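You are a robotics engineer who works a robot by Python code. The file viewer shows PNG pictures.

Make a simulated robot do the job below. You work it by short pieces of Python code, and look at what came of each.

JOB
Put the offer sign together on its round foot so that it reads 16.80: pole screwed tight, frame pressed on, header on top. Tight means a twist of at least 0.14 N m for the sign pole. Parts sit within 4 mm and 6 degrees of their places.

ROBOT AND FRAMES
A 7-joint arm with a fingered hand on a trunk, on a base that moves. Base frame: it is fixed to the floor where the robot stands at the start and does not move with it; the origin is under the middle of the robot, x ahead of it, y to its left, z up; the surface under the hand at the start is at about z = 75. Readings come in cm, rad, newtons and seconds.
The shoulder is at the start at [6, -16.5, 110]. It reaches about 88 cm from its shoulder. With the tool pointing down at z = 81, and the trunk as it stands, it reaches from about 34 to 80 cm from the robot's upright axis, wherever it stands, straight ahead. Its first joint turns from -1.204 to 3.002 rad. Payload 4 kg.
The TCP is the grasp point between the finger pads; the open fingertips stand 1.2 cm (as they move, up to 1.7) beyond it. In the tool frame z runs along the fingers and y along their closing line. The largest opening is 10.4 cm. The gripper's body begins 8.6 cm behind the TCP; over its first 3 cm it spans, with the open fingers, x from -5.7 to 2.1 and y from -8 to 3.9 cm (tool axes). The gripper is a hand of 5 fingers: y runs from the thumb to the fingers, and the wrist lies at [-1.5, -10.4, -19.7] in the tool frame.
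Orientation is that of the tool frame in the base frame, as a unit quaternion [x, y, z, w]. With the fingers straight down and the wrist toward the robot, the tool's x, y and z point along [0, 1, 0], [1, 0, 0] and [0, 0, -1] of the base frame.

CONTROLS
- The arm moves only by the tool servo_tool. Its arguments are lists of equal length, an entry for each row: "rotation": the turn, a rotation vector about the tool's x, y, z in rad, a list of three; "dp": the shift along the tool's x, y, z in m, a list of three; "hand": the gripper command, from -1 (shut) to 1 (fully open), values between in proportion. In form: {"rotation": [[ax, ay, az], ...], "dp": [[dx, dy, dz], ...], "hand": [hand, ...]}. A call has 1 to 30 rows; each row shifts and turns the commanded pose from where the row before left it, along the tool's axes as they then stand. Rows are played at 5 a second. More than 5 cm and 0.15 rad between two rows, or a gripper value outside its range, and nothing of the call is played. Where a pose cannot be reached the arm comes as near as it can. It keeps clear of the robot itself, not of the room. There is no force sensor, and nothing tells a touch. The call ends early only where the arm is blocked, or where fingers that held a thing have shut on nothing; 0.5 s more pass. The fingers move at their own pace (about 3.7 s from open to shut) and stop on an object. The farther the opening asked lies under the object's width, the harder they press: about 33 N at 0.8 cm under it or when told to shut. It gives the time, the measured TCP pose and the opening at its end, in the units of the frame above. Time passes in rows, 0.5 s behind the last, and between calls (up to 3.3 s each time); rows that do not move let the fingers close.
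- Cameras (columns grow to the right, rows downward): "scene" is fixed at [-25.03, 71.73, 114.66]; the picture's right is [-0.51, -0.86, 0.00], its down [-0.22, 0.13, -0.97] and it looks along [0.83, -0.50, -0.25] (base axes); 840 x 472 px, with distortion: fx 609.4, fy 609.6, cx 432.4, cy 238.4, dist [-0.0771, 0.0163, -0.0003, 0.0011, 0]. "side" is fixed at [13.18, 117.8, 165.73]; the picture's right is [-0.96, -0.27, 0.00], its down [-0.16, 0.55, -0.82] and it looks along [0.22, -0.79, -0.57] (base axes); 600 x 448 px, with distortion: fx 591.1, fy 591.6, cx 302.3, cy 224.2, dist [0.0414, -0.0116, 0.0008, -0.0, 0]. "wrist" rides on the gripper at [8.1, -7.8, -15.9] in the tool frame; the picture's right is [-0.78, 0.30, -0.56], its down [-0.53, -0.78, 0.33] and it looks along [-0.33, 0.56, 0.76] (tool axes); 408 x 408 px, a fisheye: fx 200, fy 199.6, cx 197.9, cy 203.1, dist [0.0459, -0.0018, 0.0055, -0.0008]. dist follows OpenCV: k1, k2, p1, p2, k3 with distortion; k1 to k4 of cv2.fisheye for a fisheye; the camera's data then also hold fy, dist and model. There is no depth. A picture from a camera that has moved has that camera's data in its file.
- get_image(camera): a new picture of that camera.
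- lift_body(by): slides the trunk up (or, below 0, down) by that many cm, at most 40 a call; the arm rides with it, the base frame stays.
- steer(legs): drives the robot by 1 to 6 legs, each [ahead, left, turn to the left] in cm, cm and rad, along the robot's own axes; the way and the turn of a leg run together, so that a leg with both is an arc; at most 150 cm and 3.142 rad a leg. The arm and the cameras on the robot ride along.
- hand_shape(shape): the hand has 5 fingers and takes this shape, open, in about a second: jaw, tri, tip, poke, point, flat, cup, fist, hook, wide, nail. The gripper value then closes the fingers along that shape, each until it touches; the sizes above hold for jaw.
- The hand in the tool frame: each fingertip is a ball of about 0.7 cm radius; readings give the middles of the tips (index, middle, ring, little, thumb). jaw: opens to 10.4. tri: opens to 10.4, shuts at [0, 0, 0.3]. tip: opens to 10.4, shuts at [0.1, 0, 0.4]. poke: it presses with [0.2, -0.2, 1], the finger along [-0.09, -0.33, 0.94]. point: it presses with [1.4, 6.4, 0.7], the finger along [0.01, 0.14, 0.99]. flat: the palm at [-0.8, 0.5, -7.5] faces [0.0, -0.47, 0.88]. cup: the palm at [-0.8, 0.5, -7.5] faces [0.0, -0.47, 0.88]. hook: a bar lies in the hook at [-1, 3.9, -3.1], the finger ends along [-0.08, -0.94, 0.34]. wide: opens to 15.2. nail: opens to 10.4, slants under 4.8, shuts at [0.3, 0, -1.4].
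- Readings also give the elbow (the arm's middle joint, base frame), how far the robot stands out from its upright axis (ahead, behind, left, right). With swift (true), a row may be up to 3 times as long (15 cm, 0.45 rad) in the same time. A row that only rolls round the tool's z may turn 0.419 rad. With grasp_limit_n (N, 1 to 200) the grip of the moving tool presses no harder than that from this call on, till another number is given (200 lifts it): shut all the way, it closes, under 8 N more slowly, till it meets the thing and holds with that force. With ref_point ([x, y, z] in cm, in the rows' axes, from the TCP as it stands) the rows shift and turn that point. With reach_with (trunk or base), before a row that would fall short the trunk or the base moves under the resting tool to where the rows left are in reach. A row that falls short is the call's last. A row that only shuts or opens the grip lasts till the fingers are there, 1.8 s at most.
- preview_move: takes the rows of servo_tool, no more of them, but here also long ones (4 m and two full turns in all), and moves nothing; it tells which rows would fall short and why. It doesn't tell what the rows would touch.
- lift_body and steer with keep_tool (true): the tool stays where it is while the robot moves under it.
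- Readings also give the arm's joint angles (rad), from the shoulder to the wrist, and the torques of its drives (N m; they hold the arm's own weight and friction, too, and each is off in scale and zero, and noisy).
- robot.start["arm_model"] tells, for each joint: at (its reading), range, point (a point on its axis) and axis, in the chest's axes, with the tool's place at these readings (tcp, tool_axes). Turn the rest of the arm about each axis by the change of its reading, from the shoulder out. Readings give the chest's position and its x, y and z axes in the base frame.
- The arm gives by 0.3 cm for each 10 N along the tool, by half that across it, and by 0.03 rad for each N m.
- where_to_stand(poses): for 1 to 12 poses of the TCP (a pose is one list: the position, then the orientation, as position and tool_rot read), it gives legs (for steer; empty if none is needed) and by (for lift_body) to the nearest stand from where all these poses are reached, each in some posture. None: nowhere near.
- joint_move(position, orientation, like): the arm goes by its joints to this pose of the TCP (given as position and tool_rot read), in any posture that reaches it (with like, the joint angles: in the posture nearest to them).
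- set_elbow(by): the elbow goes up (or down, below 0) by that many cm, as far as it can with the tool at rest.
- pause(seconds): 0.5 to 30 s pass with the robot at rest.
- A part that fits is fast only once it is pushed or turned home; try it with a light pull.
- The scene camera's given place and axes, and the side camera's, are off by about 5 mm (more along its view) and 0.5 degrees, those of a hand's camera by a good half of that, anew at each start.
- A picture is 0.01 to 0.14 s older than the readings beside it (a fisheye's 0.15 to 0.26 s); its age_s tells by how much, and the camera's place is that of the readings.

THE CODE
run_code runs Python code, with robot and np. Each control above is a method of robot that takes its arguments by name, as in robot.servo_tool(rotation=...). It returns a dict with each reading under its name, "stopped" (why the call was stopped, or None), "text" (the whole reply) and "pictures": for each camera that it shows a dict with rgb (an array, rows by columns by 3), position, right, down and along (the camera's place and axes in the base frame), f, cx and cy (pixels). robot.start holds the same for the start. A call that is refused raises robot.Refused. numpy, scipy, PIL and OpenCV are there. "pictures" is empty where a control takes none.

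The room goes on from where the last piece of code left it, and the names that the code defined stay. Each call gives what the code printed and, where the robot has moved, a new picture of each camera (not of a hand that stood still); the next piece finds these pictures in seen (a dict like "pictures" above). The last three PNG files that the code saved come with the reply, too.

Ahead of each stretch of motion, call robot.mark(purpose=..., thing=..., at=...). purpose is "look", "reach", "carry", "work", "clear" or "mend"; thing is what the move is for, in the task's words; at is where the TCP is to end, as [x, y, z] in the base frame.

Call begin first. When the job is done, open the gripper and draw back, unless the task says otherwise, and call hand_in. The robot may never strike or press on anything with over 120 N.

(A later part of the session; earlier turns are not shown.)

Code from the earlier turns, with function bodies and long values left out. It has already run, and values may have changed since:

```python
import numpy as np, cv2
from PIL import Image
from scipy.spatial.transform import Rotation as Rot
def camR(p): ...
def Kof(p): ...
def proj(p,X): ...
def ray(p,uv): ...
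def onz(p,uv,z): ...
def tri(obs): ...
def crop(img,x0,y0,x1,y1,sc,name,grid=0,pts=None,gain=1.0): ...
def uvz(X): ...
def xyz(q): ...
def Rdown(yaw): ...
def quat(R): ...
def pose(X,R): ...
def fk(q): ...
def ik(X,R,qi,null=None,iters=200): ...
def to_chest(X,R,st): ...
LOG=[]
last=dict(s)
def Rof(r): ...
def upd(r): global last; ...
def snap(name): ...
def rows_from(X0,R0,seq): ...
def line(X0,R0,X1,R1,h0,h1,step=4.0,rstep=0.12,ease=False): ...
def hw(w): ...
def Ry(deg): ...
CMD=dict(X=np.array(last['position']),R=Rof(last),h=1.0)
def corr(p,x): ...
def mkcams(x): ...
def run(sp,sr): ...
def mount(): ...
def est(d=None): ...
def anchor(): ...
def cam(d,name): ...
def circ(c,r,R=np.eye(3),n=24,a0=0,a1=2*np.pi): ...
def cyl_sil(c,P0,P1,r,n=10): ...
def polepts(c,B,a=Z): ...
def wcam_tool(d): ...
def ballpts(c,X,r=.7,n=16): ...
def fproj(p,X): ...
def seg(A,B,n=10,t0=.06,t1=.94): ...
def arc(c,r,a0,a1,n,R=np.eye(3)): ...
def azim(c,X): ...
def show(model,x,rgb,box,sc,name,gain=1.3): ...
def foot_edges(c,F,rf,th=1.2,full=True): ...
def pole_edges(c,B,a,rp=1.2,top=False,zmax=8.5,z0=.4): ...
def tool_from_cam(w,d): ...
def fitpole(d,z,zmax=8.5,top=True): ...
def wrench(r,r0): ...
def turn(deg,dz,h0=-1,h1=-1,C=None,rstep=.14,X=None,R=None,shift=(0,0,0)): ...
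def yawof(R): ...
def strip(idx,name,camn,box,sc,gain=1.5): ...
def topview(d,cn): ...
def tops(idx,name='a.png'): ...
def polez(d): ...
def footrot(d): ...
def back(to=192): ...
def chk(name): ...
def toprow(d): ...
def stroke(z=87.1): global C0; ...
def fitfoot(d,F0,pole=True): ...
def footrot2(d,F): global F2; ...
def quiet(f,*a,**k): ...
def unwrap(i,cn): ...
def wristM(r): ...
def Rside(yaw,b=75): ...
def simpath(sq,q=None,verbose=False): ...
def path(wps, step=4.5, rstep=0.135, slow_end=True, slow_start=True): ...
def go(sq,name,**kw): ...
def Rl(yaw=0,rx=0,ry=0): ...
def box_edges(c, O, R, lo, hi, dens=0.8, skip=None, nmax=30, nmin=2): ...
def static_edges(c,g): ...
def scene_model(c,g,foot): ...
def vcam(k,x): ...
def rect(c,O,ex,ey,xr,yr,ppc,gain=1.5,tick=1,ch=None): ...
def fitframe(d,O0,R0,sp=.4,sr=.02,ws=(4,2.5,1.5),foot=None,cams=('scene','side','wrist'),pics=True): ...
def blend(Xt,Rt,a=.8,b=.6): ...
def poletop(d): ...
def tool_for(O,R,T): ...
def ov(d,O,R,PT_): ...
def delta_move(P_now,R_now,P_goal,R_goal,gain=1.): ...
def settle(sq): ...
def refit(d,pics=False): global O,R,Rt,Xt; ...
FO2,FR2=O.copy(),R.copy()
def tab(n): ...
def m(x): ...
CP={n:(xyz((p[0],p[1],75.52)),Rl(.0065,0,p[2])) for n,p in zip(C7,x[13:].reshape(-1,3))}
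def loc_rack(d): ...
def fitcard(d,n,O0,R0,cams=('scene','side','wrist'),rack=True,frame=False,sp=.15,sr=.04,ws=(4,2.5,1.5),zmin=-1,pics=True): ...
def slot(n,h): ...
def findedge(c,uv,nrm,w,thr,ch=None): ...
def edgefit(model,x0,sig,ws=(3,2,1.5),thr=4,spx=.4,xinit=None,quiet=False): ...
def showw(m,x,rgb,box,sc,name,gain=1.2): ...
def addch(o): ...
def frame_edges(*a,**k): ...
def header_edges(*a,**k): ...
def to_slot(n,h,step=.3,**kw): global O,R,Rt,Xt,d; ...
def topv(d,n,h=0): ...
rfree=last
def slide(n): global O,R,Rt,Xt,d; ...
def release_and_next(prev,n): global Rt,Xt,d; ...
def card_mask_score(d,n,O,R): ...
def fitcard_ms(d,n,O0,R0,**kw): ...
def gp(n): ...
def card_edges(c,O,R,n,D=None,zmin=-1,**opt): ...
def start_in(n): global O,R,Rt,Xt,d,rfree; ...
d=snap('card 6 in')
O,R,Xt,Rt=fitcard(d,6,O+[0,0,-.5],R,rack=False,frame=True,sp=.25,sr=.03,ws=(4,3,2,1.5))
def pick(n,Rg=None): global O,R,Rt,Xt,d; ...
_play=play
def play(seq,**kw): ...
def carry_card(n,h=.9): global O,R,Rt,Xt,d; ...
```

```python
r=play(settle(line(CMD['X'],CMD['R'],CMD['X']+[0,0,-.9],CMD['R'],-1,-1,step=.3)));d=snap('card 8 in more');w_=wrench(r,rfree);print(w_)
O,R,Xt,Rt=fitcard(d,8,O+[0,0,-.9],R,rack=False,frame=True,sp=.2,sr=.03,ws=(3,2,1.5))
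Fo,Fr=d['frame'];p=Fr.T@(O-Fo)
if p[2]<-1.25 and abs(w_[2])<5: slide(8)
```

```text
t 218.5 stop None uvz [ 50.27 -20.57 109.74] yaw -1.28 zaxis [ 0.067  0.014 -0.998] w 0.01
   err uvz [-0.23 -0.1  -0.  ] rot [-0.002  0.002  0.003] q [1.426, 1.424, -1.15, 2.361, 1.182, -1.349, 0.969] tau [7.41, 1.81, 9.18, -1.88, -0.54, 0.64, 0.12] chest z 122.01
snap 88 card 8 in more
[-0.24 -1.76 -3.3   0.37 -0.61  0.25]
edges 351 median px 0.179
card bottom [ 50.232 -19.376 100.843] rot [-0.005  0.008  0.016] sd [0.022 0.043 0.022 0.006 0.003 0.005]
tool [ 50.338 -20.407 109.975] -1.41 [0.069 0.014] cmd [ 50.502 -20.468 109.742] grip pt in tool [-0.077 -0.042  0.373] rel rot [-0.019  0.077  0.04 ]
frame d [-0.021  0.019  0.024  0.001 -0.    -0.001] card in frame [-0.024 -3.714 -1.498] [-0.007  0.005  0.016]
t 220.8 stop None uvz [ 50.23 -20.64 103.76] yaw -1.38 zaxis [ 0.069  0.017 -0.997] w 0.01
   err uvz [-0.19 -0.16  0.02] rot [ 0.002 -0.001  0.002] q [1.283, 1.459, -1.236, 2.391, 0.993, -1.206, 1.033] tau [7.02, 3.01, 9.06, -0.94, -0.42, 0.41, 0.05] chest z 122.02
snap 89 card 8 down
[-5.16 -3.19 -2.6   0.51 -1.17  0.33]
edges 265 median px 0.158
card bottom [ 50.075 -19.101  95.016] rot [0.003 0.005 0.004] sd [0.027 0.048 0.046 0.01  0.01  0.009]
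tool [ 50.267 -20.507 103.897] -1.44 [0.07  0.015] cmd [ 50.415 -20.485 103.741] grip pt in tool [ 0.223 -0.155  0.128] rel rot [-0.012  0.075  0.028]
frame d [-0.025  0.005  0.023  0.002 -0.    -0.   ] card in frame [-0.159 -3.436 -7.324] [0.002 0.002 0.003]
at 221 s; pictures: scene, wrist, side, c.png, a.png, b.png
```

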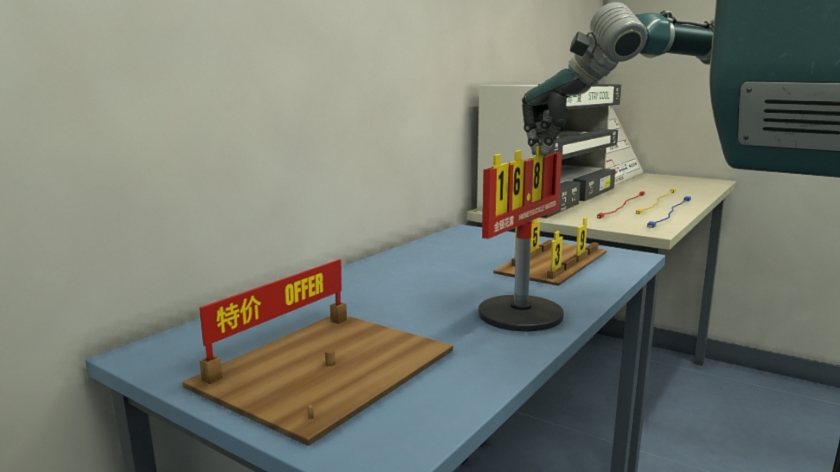

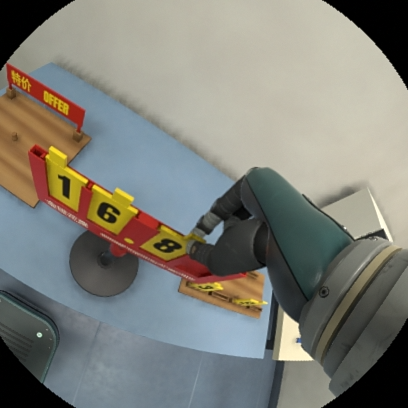

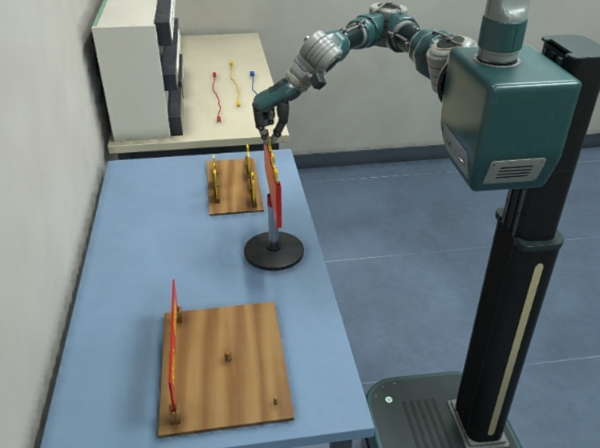

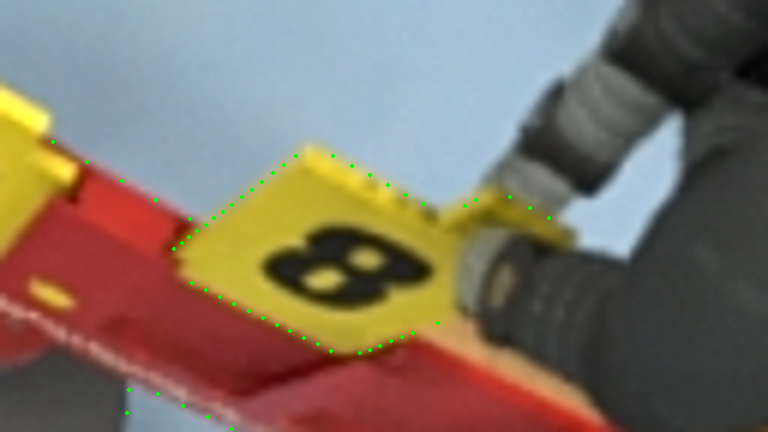

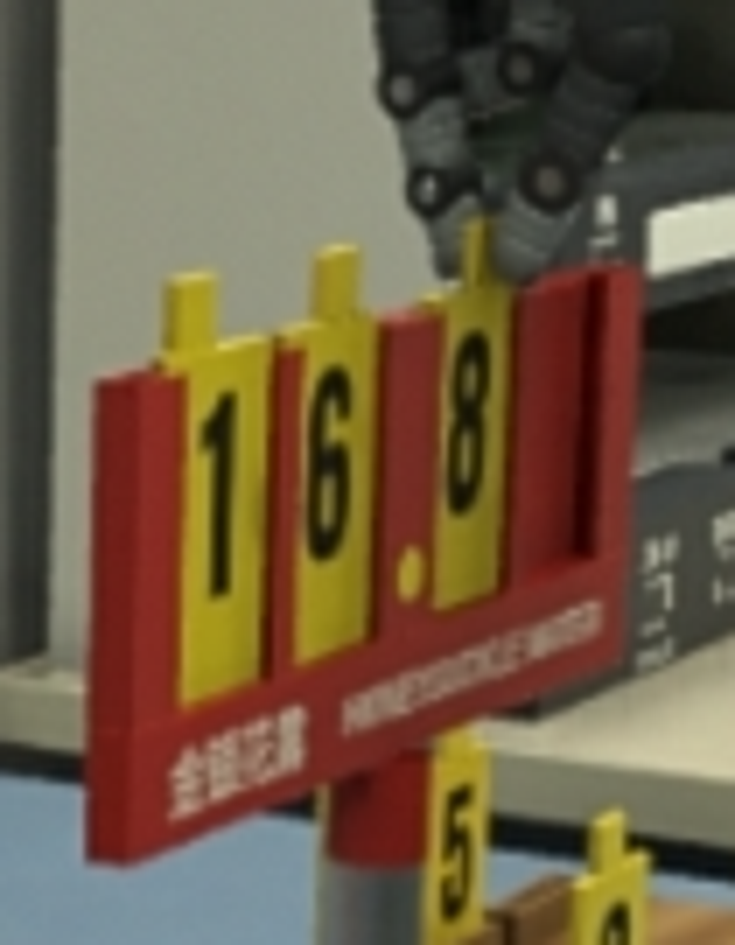

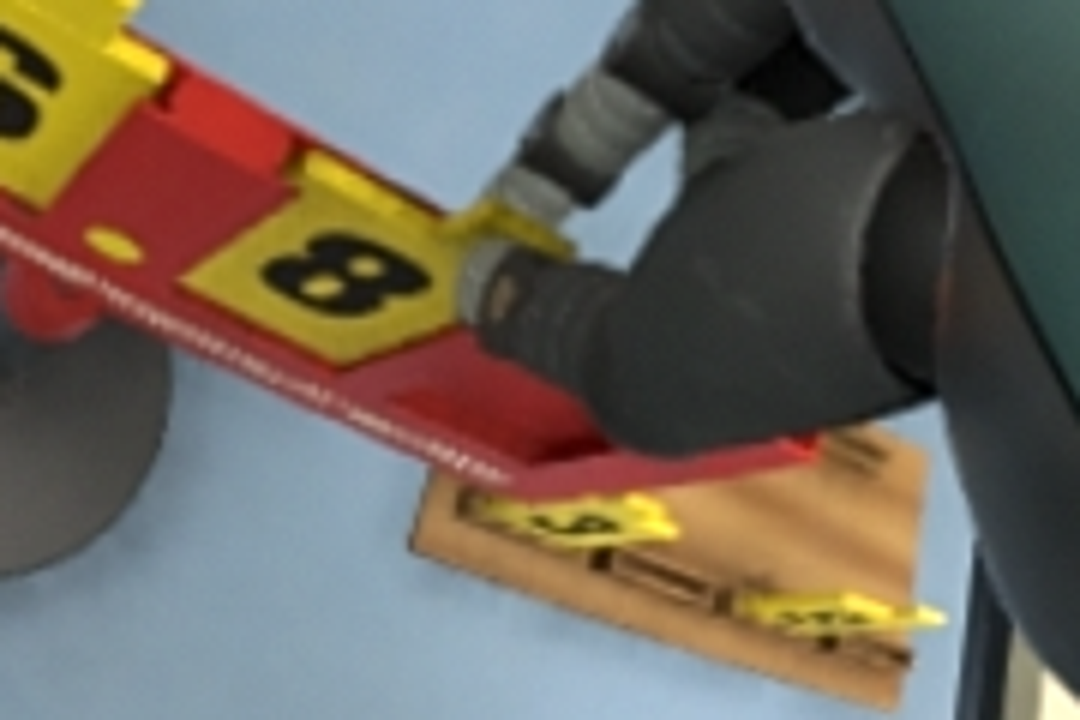

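```python
for n in (0,3,9,5): print(n,uvz(gp(n)),uvz(CP[n][0]),tab(n))
def boxd(p,lo,hi): return np.linalg.norm(np.maximum(np.maximum(np.array(lo)-p,p-np.array(hi)),0),axis=-1)
def clear(sq,lo=(49.7,-29.3,91.8),hi=(50.9,-2.1,104.3)):
    st=list(last['chest position'])+[.414];q=np.array(last['joint angles']);out=[]
    for Xs,Rs,_ in sq:
        q,e,m_=ik(*to_chest(Xs,Rs,st),q);Pp=np.array([uvz(np.array(st[:3])+Rot.from_euler('z',.414).apply(p)) for p in fk(q)[2]])
        camp=uvz(Xs+Rs@[8.1,-7.8,-15.9]);wr=uvz(Xs+Rs@[-1.5,-10.4,-19.7])
        arm=np.vstack([np.linspace(Pp[3],Pp[5],10),np.linspace(Pp[5],wr,6)])
        hand=np.array([uvz(Xs+Rs@[x,y,z]) for x in(-5.8,2.4) for y,z in((-8,-8.6),(-8,-12),(4,-9),(-2.5,1),(2.5,1),(-5,-4))])
        out.append((boxd(camp,lo,hi),boxd(arm,lo,hi).min(),boxd(hand,lo,hi).min()))
    return np.array(out)
p=uvz(CMD['X']);g=uvz(gp(0))
for b in (0,10,15,20):
    Rg=Rside(.37,b)
    w=[(xyz((p[0],p[1],107)),CMD['R'],hw(2.4)),(xyz((57,-33.5,106.5)),Rg,hw(2.4)),(xyz((g[0],g[1]-.8,94)),Rg,hw(2.4)),(xyz((g[0],g[1],87.2)),Rg,hw(2.4)),(gp(0),Rg,hw(2.4))]
    sq=path(w,step=4.2);simpath(sq);print(b,uvz(Rg[:,2]),clear(sq).min(0).round(1),clear(sq)[-1].round(1))
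print(last['fingertips'])
```

```text
0 [ 63.502 -40.506  84.67 ] [ 63.572 -41.982  75.75 ] 1.5
3 [ 53.494 -37.987  84.669] [ 53.393 -38.48   75.75 ] 0.5
9 [ 53.574 -54.369  84.669] [ 53.429 -52.893  75.75 ] -1.5
5 [ 63.624 -49.36   84.669] [ 63.529 -49.196  75.75 ] -0.16666666666666666
end [ 1.02  1.22 -1.38  1.36  1.33 -0.58  0.2 ] min|q6| 0.58 max step 0.15 margin [1.62 1.07 1.19 0.12 1.47 0.76 1.97] elbow [ 23. -44. 116.]
0 [ 0.  0. -1.] [ 5.7 13.   1.5] [ 5.7 13.  10. ]
end [ 0.99  1.22 -1.34  1.24  1.74 -0.58 -0.11] min|q6| 0.58 max step 0.17 margin [1.63 1.04 1.23 0.12 1.12 0.77 1.97] elbow [ 23. -44. 115.]
10 [-0.001  0.174 -0.985] [ 7.7 16.   1.7] [ 7.7 16.  11.4]
end [ 0.97  1.2  -1.31  1.18  1.93 -0.61 -0.26] min|q6| 0.61 max step 0.19 margin [1.63 1.02 1.25 0.12 0.93 0.77 1.97] elbow [ 23. -43. 115.]
15 [-0.002  0.259 -0.966] [ 8.9 17.4  1.6] [ 8.9 17.4 12.1]
end [ 0.95  1.18 -1.29  1.1   2.11 -0.66 -0.39] min|q6| 0.66 max step 0.21 margin [1.63 1.   1.27 0.12 0.76 0.77 1.97] elbow [ 24. -43. 114.]
20 [-0.002  0.342 -0.94 ] [10.3 18.5  1.2] [10.3 18.5 12.8]
[[0.18, 0.51, 0.48], [-0.78, -0.21, -5.91], [-2.55, -0.35, -6.6], [-3.74, -0.49, -6.97], [-0.03, -0.81, 0.24]]
at 221 s; pictures: none, as the robot has not moved
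```

```python
Rg0=Rside(.37,15)
blend(Xt,Rt,.5,.4)
robot.mark(purpose='clear',thing='digit card 8',at=(CMD['X']+[0,0,3]).tolist())
play([(CMD['X'],CMD['R'],hw(2.0))])
g=uvz(gp(0));p=uvz(CMD['X'])
robot.mark(purpose='reach',thing='digit card 0',at=gp(0).tolist())
w=[(xyz((p[0],p[1],107)),CMD['R'],hw(2.4)),(xyz((57,-33,106.3)),Rg0,hw(2.4)),(xyz((g[0],g[1]-.3,94)),Rg0,hw(2.4)),(xyz((g[0],g[1]-.3,87.2)),Rg0,hw(2.4))]
sq=settle(settle(path(w,step=4.2)));print(len(sq));simpath(sq);print(clear(sq).min(0))
d=go(sq,'over card 0');Xt,Rt=loc_rack(d);print(uvz(gp(0)-Xt))
crop(d['wrist']['rgb'],90,150,270,320,5,'a.png',10,gain=1.2);crop(d['scene']['rgb'],470,135,620,285,6,'b.png')
```

```text
t 222.4 stop None uvz [ 50.2  -20.66 103.76] yaw -1.44 zaxis [ 0.069  0.015 -0.998] w 2.0
   err uvz [-0.14 -0.17 -0.06] rot [-0.001  0.     0.   ] q [1.283, 1.459, -1.236, 2.391, 0.993, -1.206, 1.033] tau [7.45, 2.19, 9.48, -1.23, -0.49, 0.53, 0.16] chest z 122.02
14
end [ 1.01  1.23 -1.31  1.21  1.9  -0.65 -0.22] min|q6| 0.65 max step 0.2 margin [1.63 1.02 1.26 0.12 0.96 0.77 1.97] elbow [ 23. -44. 116.]
[ 9.195 17.939  1.726]
t 225.3 stop None uvz [ 63.8  -40.63  87.14] yaw 0.33 zaxis [ 0.002  0.263 -0.965] w 2.4
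   err uvz [ 0.3   0.18 -0.06] rot [ 0.005 -0.004 -0.001] q [1.033, 1.243, -1.325, 1.237, 1.887, -0.642, -0.187] tau [11.64, 5.99, 10.51, -0.28, 0.14, 0.76, 0.15] chest z 122.12
snap 90 over card 0
edges 131 median px 0.207
tool [ 63.841 -40.628  87.124] 0.27 [-0.003  0.258] cmd [ 63.502 -40.806  87.2  ]
[-0.339  0.122 -2.454]
at 225 s; pictures: scene, wrist, side, a.png, b.png
```

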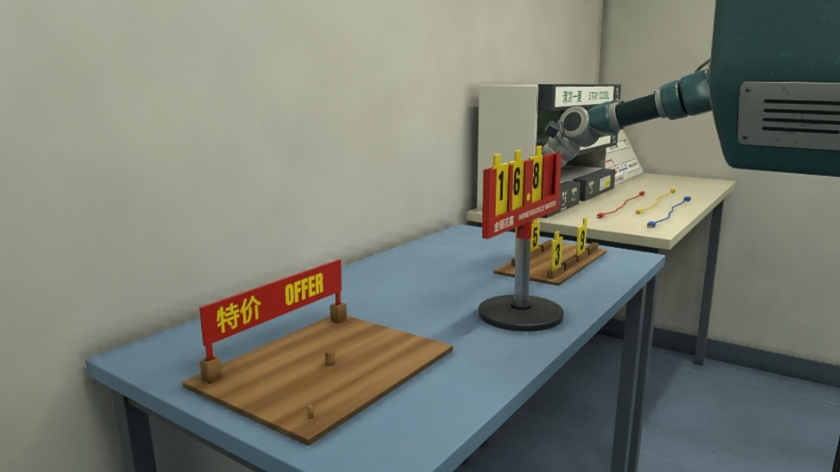

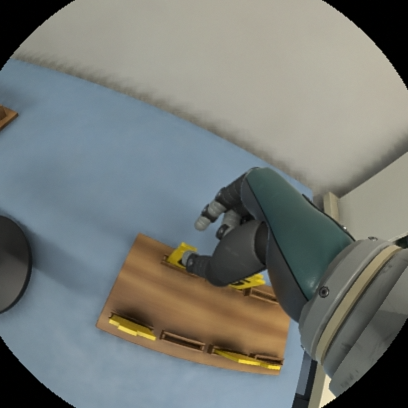

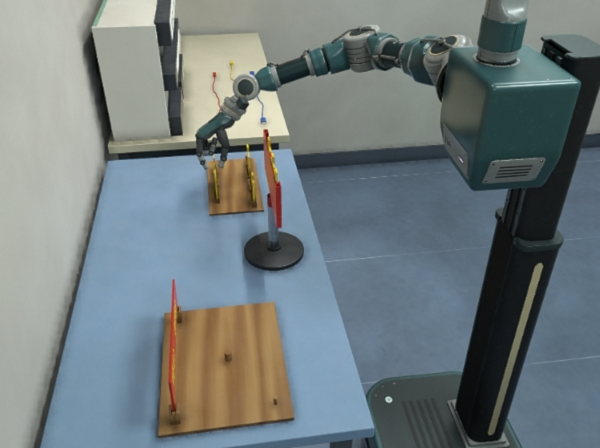

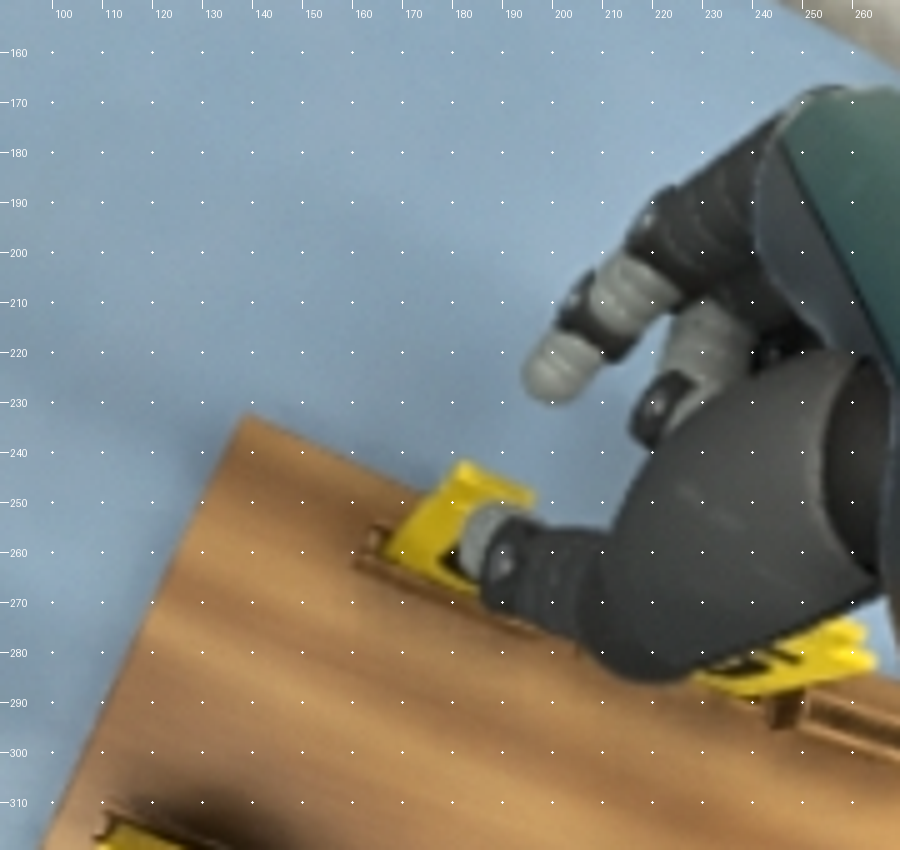

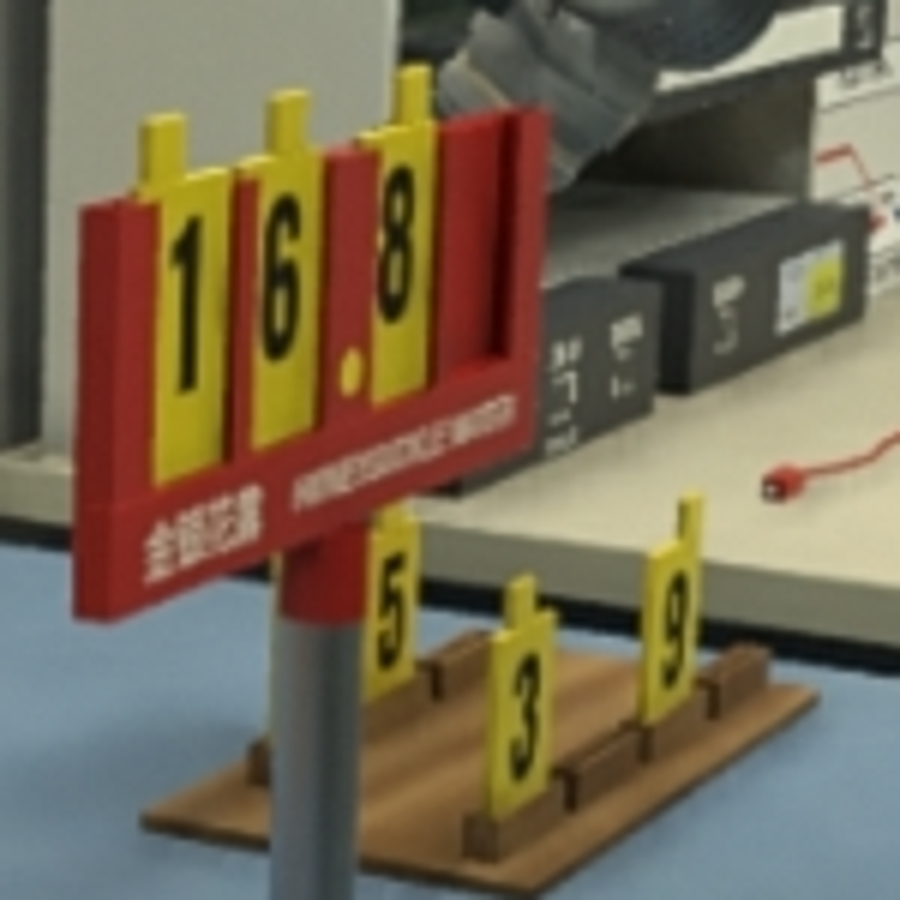

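```python
pick(0,Rg0)
```

```text
t 226.9 stop None uvz [ 63.55 -40.46  84.62] yaw 0.35 zaxis [-0.001  0.264 -0.965] w 1.4
   err uvz [ 0.04  0.05 -0.05] rot [ 0.005 -0.001 -0.   ] q [0.977, 1.218, -1.318, 1.206, 1.918, -0.6, -0.234] tau [11.66, 6.43, 10.01, -0.63, 0.16, 0.68, 0.11] chest z 122.12
snap 91 at card 0
edges 115 median px 0.21
tool [ 63.559 -40.56   84.501] 0.2 [-0.002  0.257] cmd [ 63.502 -40.506  84.67 ]
err [-0.056  0.053  0.168]
t 228.4 stop None uvz [ 63.32 -40.4   84.86] yaw 0.17 zaxis [ 0.002  0.263 -0.965] w 0.01
   err uvz [-0.14  0.06  0.06] rot [ 0.005 -0.003 -0.003] q [0.979, 1.223, -1.316, 1.213, 1.915, -0.602, -0.229] tau [11.13, 6.31, 9.66, -0.45, 0.15, 0.61, 0.07] chest z 122.12
[[0.18, 0.4, 0.38], [-0.94, -0.37, -5.17], [-2.51, -0.72, -6.03], [-3.53, -0.73, -6.6], [0.02, -0.85, 0.34]]
t 229.9 stop None uvz [ 63.28 -40.51  87.66] yaw 0.2 zaxis [-0.     0.264 -0.965] w 0.01
   err uvz [-0.13 -0.08 -0.14] rot [ 0.005 -0.001 -0.003] q [1.021, 1.262, -1.307, 1.269, 1.866, -0.646, -0.164] tau [11.18, 5.82, 10.74, -0.48, 0.19, 0.76, 0.09] chest z 122.12
snap 92 card 0 lifted
-0.05 229; 0 131; 0.05 138; 0.1 136; 
edges 134 median px 0.197
card bottom [ 63.331 -41.755  78.707] rot [0.031 0.035 0.118] sd [0.091 0.045 0.1   0.008 0.011 0.027]
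tool [ 63.374 -40.518  87.566] 0.12 [-0.001  0.258] cmd [ 63.407 -40.433  87.805] grip pt in tool [-0.04   0.104  0.062] rel rot [-0.229  0.049  0.11 ]
at 230 s; pictures: scene, wrist, side, a.png
```

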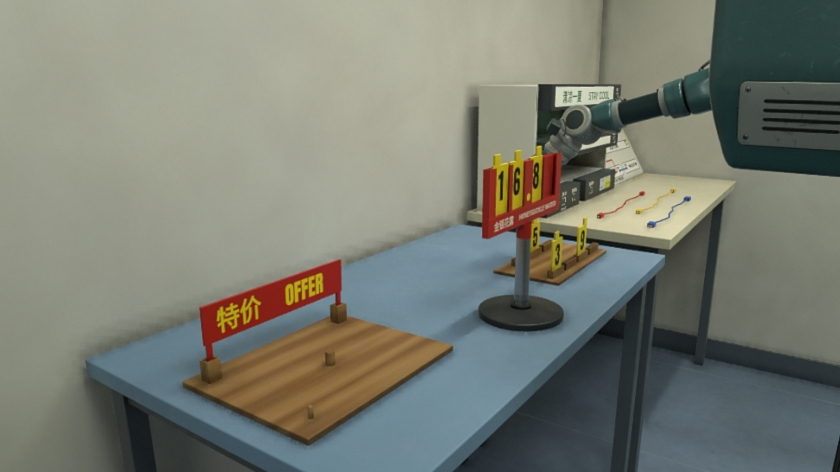

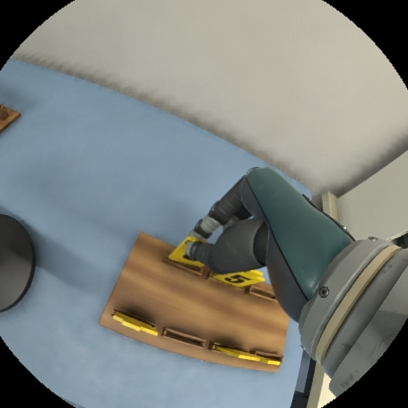

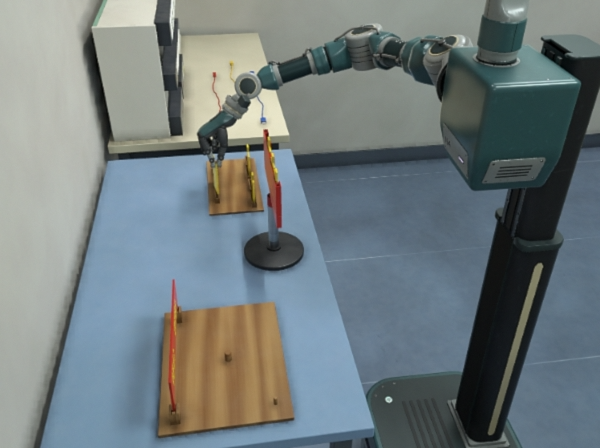

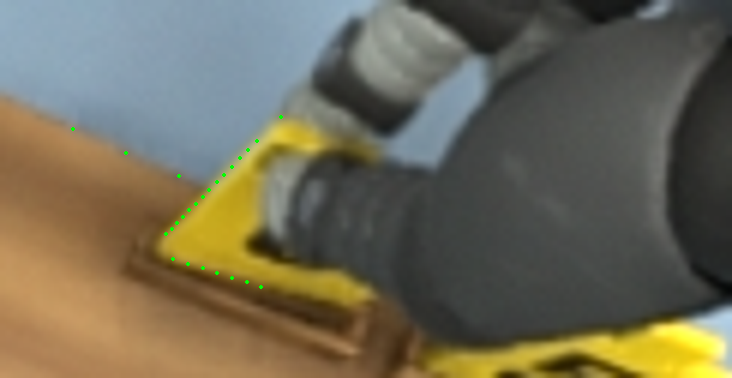

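```python
R=Rot.from_rotvec([0,0,-.03]).as_matrix()@R
carry_card(0,1.0)
```

```text
13
end [ 1.45  1.56 -1.15  2.24  1.43 -1.18  0.87] min|q6| 0.65 max step 0.13 margin [1.49 1.   1.26 0.27 1.   0.79 2.13] elbow [ 14. -46. 123.]
t 233.1 stop None uvz [ 49.83 -23.58 111.98] yaw -4.67 zaxis [ 0.055  0.231 -0.971] w 0.01
   err uvz [-0.44 -0.31 -0.16] rot [ 0.006 -0.007  0.003] q [1.342, 1.585, -1.031, 2.257, 1.438, -1.173, 0.867] tau [6.02, 2.63, 9.49, -2.56, -0.33, 0.9, 0.04] chest z 121.97
snap 93 card 0 over slot
edges 326 median px 0.185
card bottom [ 49.967 -24.988 102.962] rot [-0.018 -0.023 -0.004] sd [0.024 0.044 0.022 0.006 0.003 0.006]
tool [ 49.913 -23.391 112.163] -4.75 [0.051 0.228] cmd [ 50.261 -23.268 112.135] grip pt in tool [-0.086 -0.161  0.469] rel rot [-0.249  0.018  0.078]
frame d [-0.004  0.01   0.014  0.001 -0.     0.   ] card in frame [-0.322 -9.313  0.641] [-0.02  -0.027 -0.005]
at 233 s; pictures: scene, wrist, side, a.png, b.png, c.png
```

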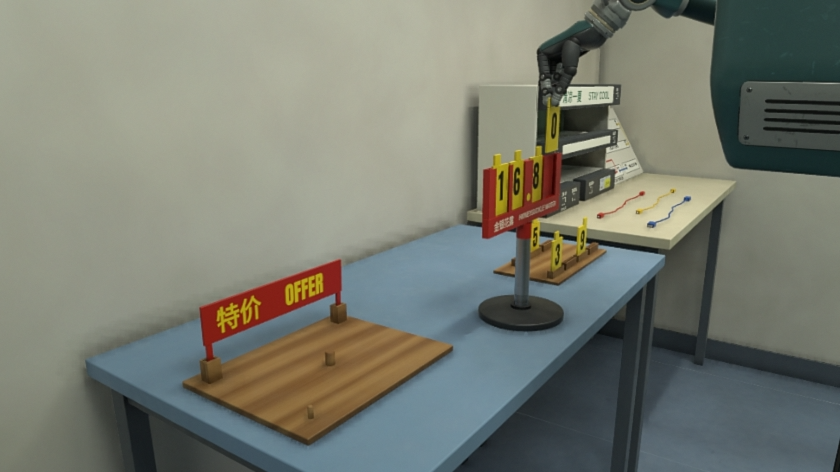

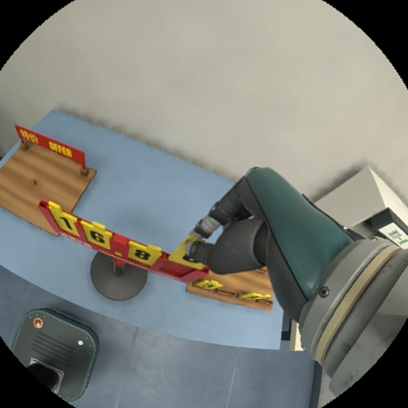

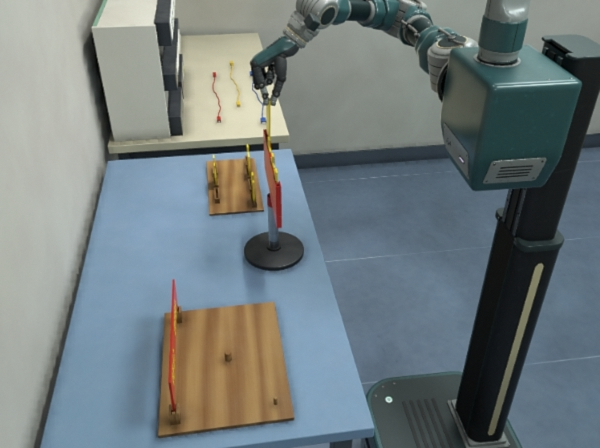

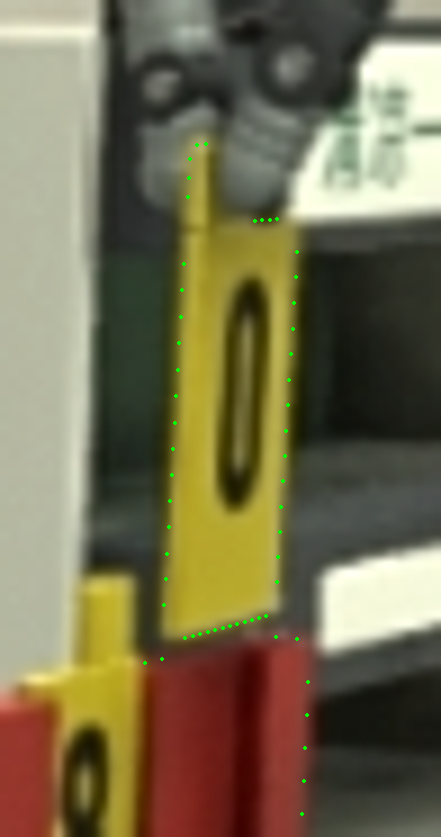

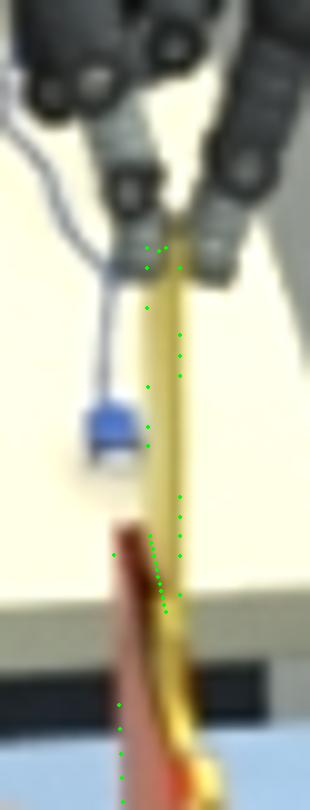

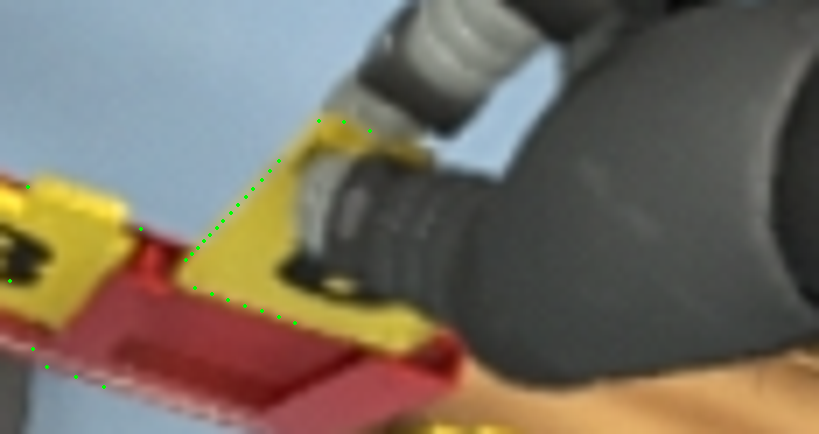

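```python
to_slot(0,.25)
```

```text
t 234.3 stop None uvz [ 50.59 -23.5  111.84] yaw -4.79 zaxis [ 0.037  0.24  -0.97 ] w 0.01
   err uvz [-0.18 -0.19  0.07] rot [-0.002 -0.009 -0.003] q [1.337, 1.566, -1.033, 2.229, 1.45, -1.178, 0.859] tau [6.65, 2.68, 10.08, -2.13, -0.29, 0.83, 0.09] chest z 121.97
snap 94 card 0 h 0.25
edges 307 median px 0.13
card bottom [ 49.461 -24.695 102.791] rot [ 0.021  0.131 -0.075] sd [0.02  0.041 0.02  0.005 0.003 0.006]
tool [ 50.462 -23.42  111.786] -4.8 [0.034 0.24 ] cmd [ 50.764 -23.308 111.768] grip pt in tool [-0.078  0.245  0.293] rel rot [-0.229  0.147 -0.01 ]
frame d [-0.017  0.008  0.011  0.001 -0.001 -0.   ] card in frame [-0.809 -9.018  0.47 ] [ 0.019  0.129 -0.076]
at 234 s; pictures: scene, wrist, side, a.png, b.png, c.png
```

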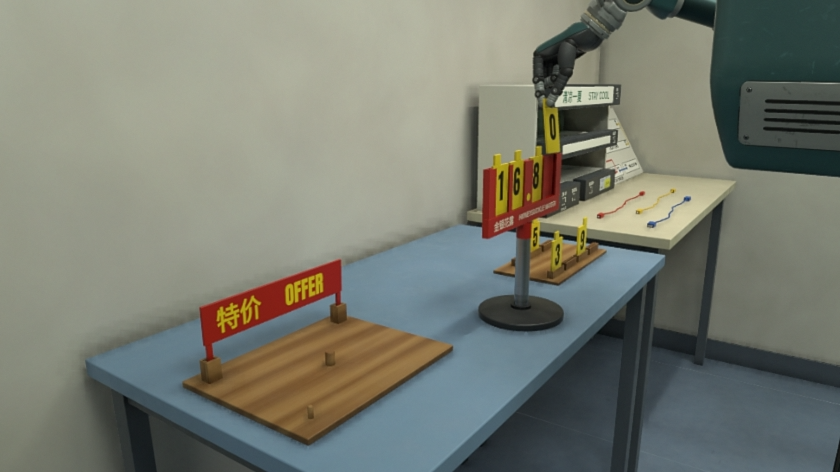

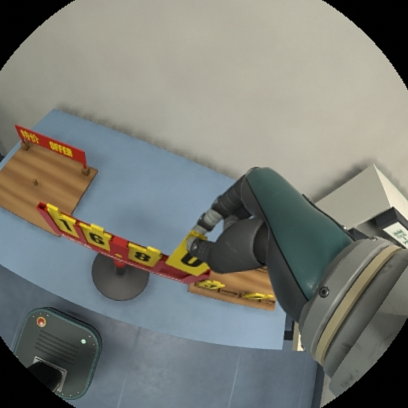

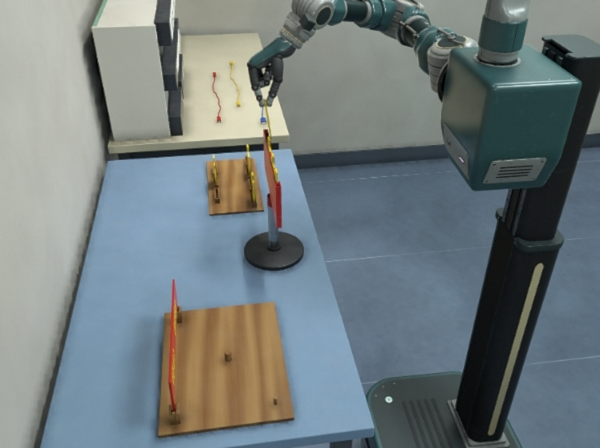

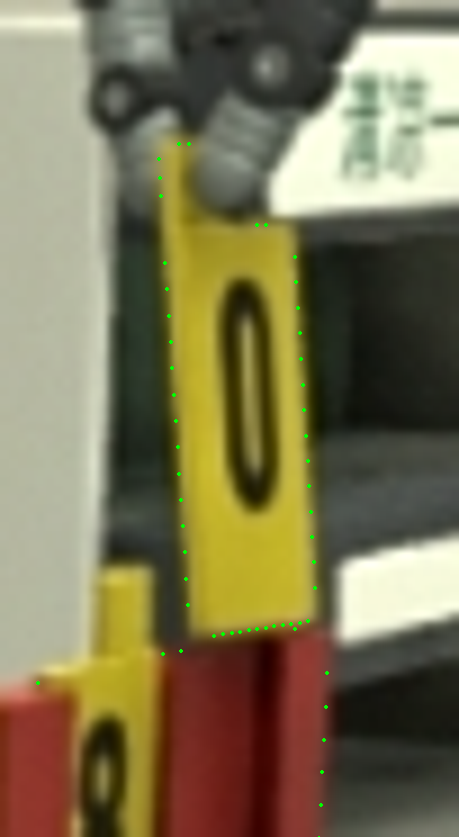

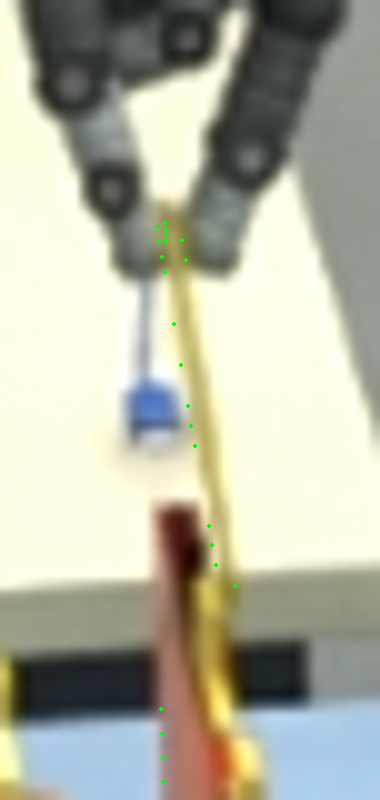

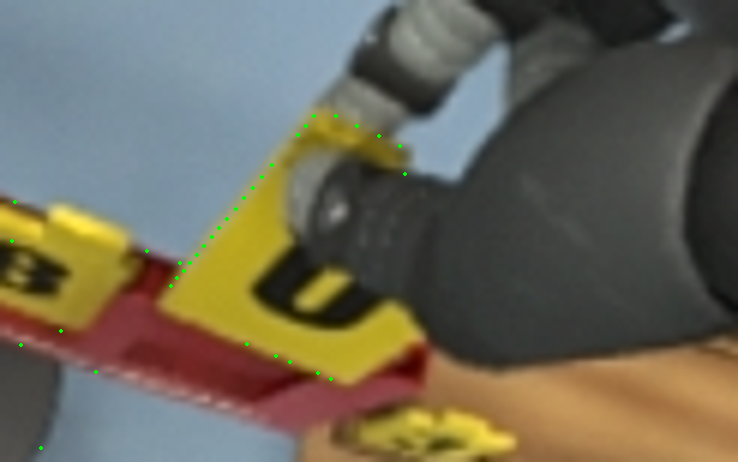

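```python
for i in range(70,95):
    r=LOG[i]['r'];ft=np.array(r['fingertips']);print(i,LOG[i]['name'],ft[0],ft[4],(ft[0]-ft[4]).round(2))
d2=dict(name='recheck',r=d['r'])
for c in ('scene','side','wrist'):
    rr=robot.get_image(camera=c);d2[c]=rr['pictures'][c]
print(rr['text'])
ims=[]
for dd in (LOG[92],LOG[93],LOG[94],d2):
    ims.append(np.array(Image.fromarray(dd['wrist']['rgb'][195:295,150:250]).resize((500,500),Image.BICUBIC)))
Image.fromarray(np.vstack([np.hstack(ims[:2]),np.hstack(ims[2:])])).save('a.png')
ims=[]
for dd in (LOG[93],LOG[94],d2):
    ims.append(np.array(Image.fromarray(dd['scene']['rgb'][70:165,530:570]).resize((400,950),Image.BICUBIC)))
Image.fromarray(np.hstack(ims)).save('b.png')
```

```text
70 card 1 over slot [0.13 0.68 0.48] [ 0.   -0.67  0.29] [0.13 1.35 0.19]
71 card 1 h 0.2 [0.13 0.68 0.48] [ 0.   -0.67  0.29] [0.13 1.35 0.19]
72 card 1 in [0.13 0.68 0.48] [ 0.   -0.67  0.29] [0.13 1.35 0.19]
73 card 1 down [0.16 0.55 0.46] [ 0.1  -0.78  0.34] [0.06 1.33 0.12]
74 over card 6 [0.03 1.89 0.38] [ 0.02 -2.01  0.3 ] [0.01 3.9  0.08]
75 at card 6 [0.1  1.37 0.36] [-0.04 -1.52  0.23] [0.14 2.89 0.13]
76 card 6 lifted [0.06 0.58 0.39] [ 0.01 -0.75  0.21] [0.05 1.33 0.18]
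77 card 6 over slot [0.06 0.58 0.39] [ 0.01 -0.75  0.21] [0.05 1.33 0.18]
78 card 6 h 0.25 [0.06 0.58 0.39] [ 0.01 -0.75  0.21] [0.05 1.33 0.18]
79 card 6 in [0.06 0.58 0.39] [ 0.14 -0.74  0.33] [-0.08  1.32  0.06]
80 card 6 in [0.18 0.63 0.34] [ 0.01 -0.82  0.3 ] [0.17 1.45 0.04]
81 card 6 down [0.18 0.63 0.34] [ 0.01 -0.71  0.18] [0.17 1.34 0.16]
82 over card 8 [0.03 1.95 0.46] [ 0.   -1.99  0.31] [0.03 3.94 0.15]
83 at card 8 [-0.08  1.41  0.43] [ 0.03 -1.6   0.28] [-0.11  3.01  0.15]
84 card 8 lifted [0.18 0.51 0.48] [-0.01 -0.86  0.32] [0.19 1.37 0.16]
85 card 8 over slot [0.18 0.51 0.48] [ 0.15 -0.83  0.21] [0.03 1.34 0.27]
86 card 8 h 0.25 [0.18 0.51 0.48] [-0.03 -0.81  0.24] [0.21 1.32 0.24]
87 card 8 in [0.18 0.51 0.48] [-0.03 -0.81  0.24] [0.21 1.32 0.24]
88 card 8 in more [0.18 0.51 0.48] [-0.03 -0.81  0.24] [0.21 1.32 0.24]
89 card 8 down [0.18 0.51 0.48] [-0.03 -0.81  0.24] [0.21 1.32 0.24]
90 over card 0 [0.02 1.92 0.33] [-0.03 -2.02  0.33] [0.05 3.94 0.  ]
91 at card 0 [0.1  1.43 0.31] [ 0.   -1.45  0.32] [ 0.1   2.88 -0.01]
92 card 0 lifted [0.18 0.4  0.38] [ 0.02 -0.85  0.34] [0.16 1.25 0.04]
93 card 0 over slot [0.21 0.52 0.42] [ 0.   -0.92  0.21] [0.21 1.44 0.21]
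94 card 0 h 0.25 [0.21 0.78 0.5 ] [ 0.14 -0.66  0.28] [0.07 1.44 0.22]
taken
at 234 s; pictures: a.png, b.png
```

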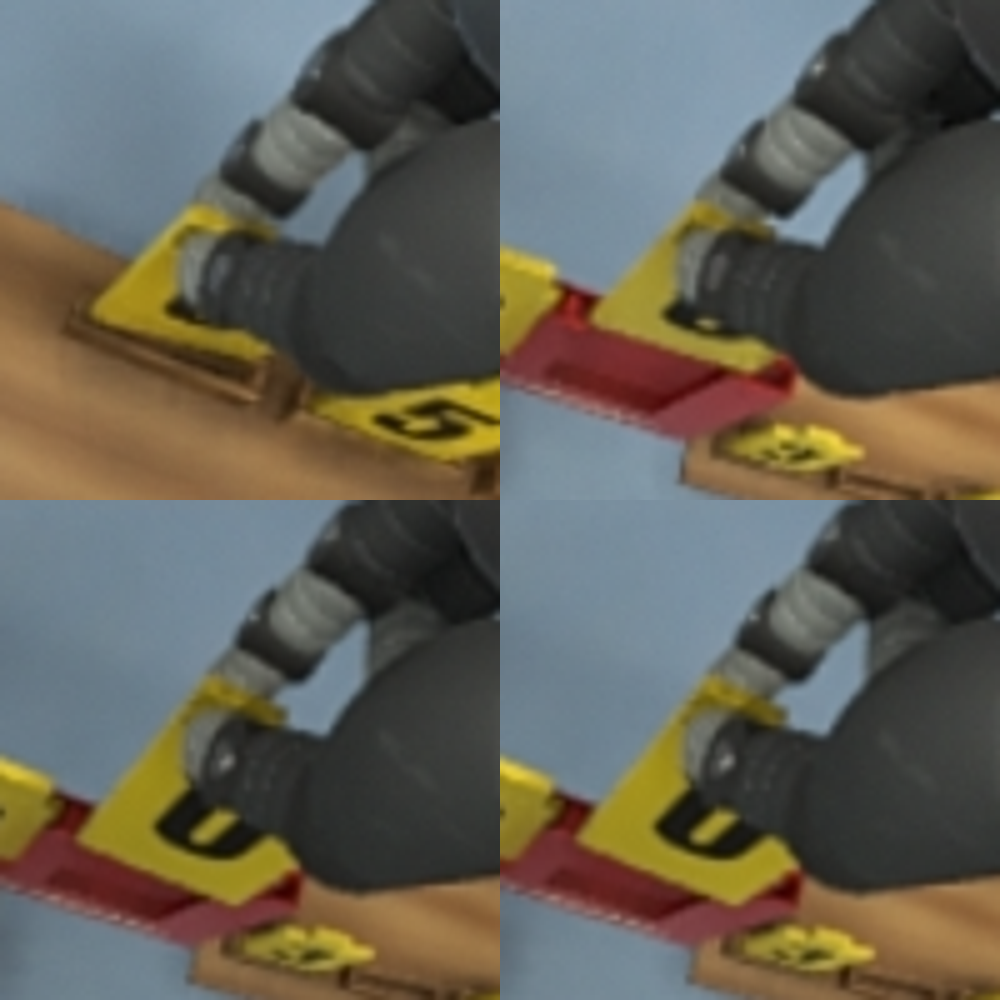

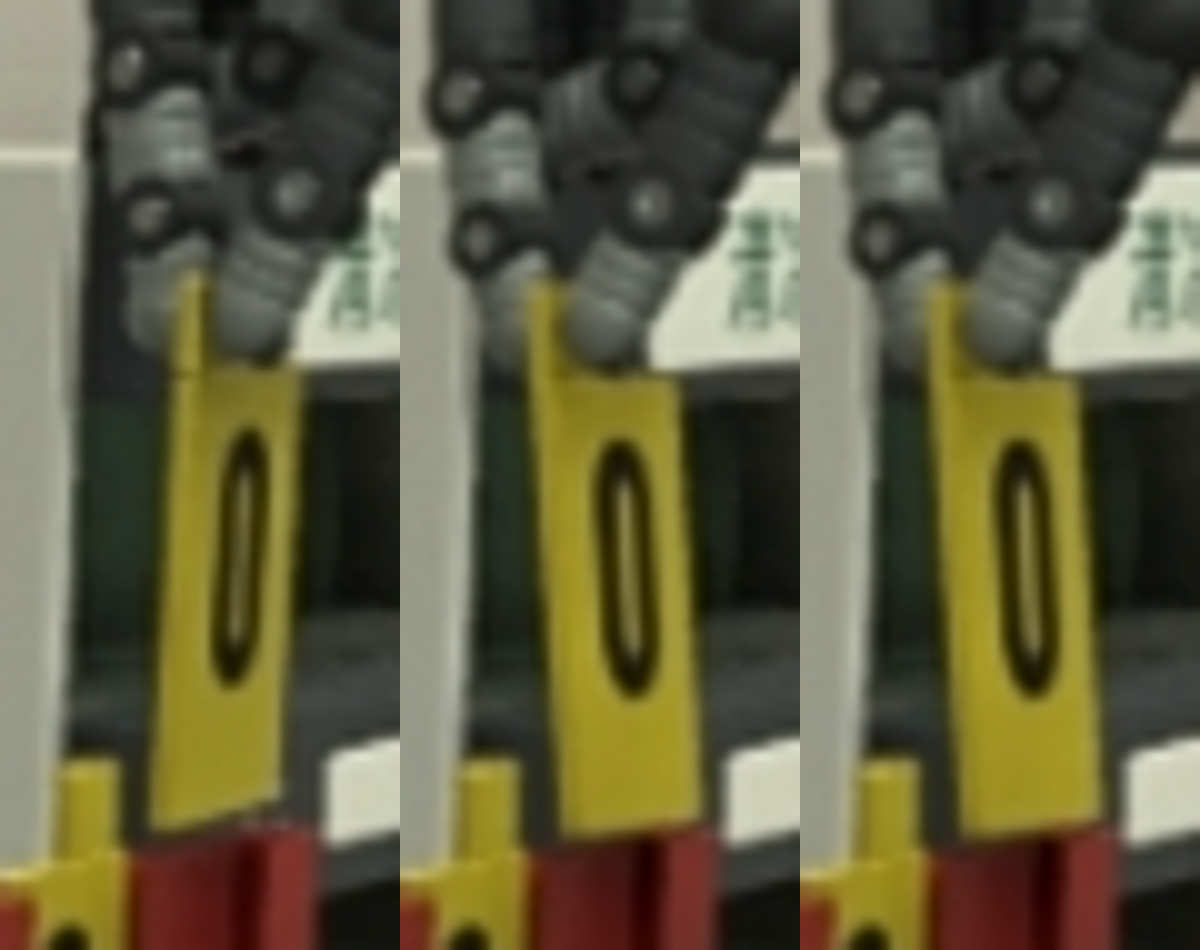

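```python
for k in range(2):
    O,R,Xt,Rt=fitcard(d2,0,O,R,rack=False,frame=True,sp=.25,sr=.08,ws=(4,3,2,1.5))
```

```text
edges 319 median px 0.135
card bottom [ 49.43  -24.667 102.797] rot [ 0.022  0.136 -0.074] sd [0.02  0.041 0.02  0.005 0.003 0.005]
tool [ 50.461 -23.412 111.803] -4.8 [0.034 0.24 ] cmd [ 50.764 -23.308 111.768] grip pt in tool [-0.077  0.256  0.309] rel rot [-0.227  0.152 -0.009]
frame d [-0.013  0.007  0.014  0.001 -0.001  0.   ] card in frame [-0.846 -8.989  0.473] [ 0.021  0.134 -0.075]
edges 318 median px 0.134
card bottom [ 49.429 -24.664 102.798] rot [ 0.022  0.136 -0.074] sd [0.02  0.041 0.02  0.005 0.003 0.005]
tool [ 50.461 -23.409 111.803] -4.8 [0.034 0.24 ] cmd [ 50.764 -23.308 111.768] grip pt in tool [-0.076  0.254  0.307] rel rot [-0.227  0.152 -0.009]
frame d [-0.014  0.007  0.013  0.001 -0.001  0.   ] card in frame [-0.847 -8.986  0.474] [ 0.021  0.134 -0.075]
at 234 s; pictures: a.png, b.png, c.png
```

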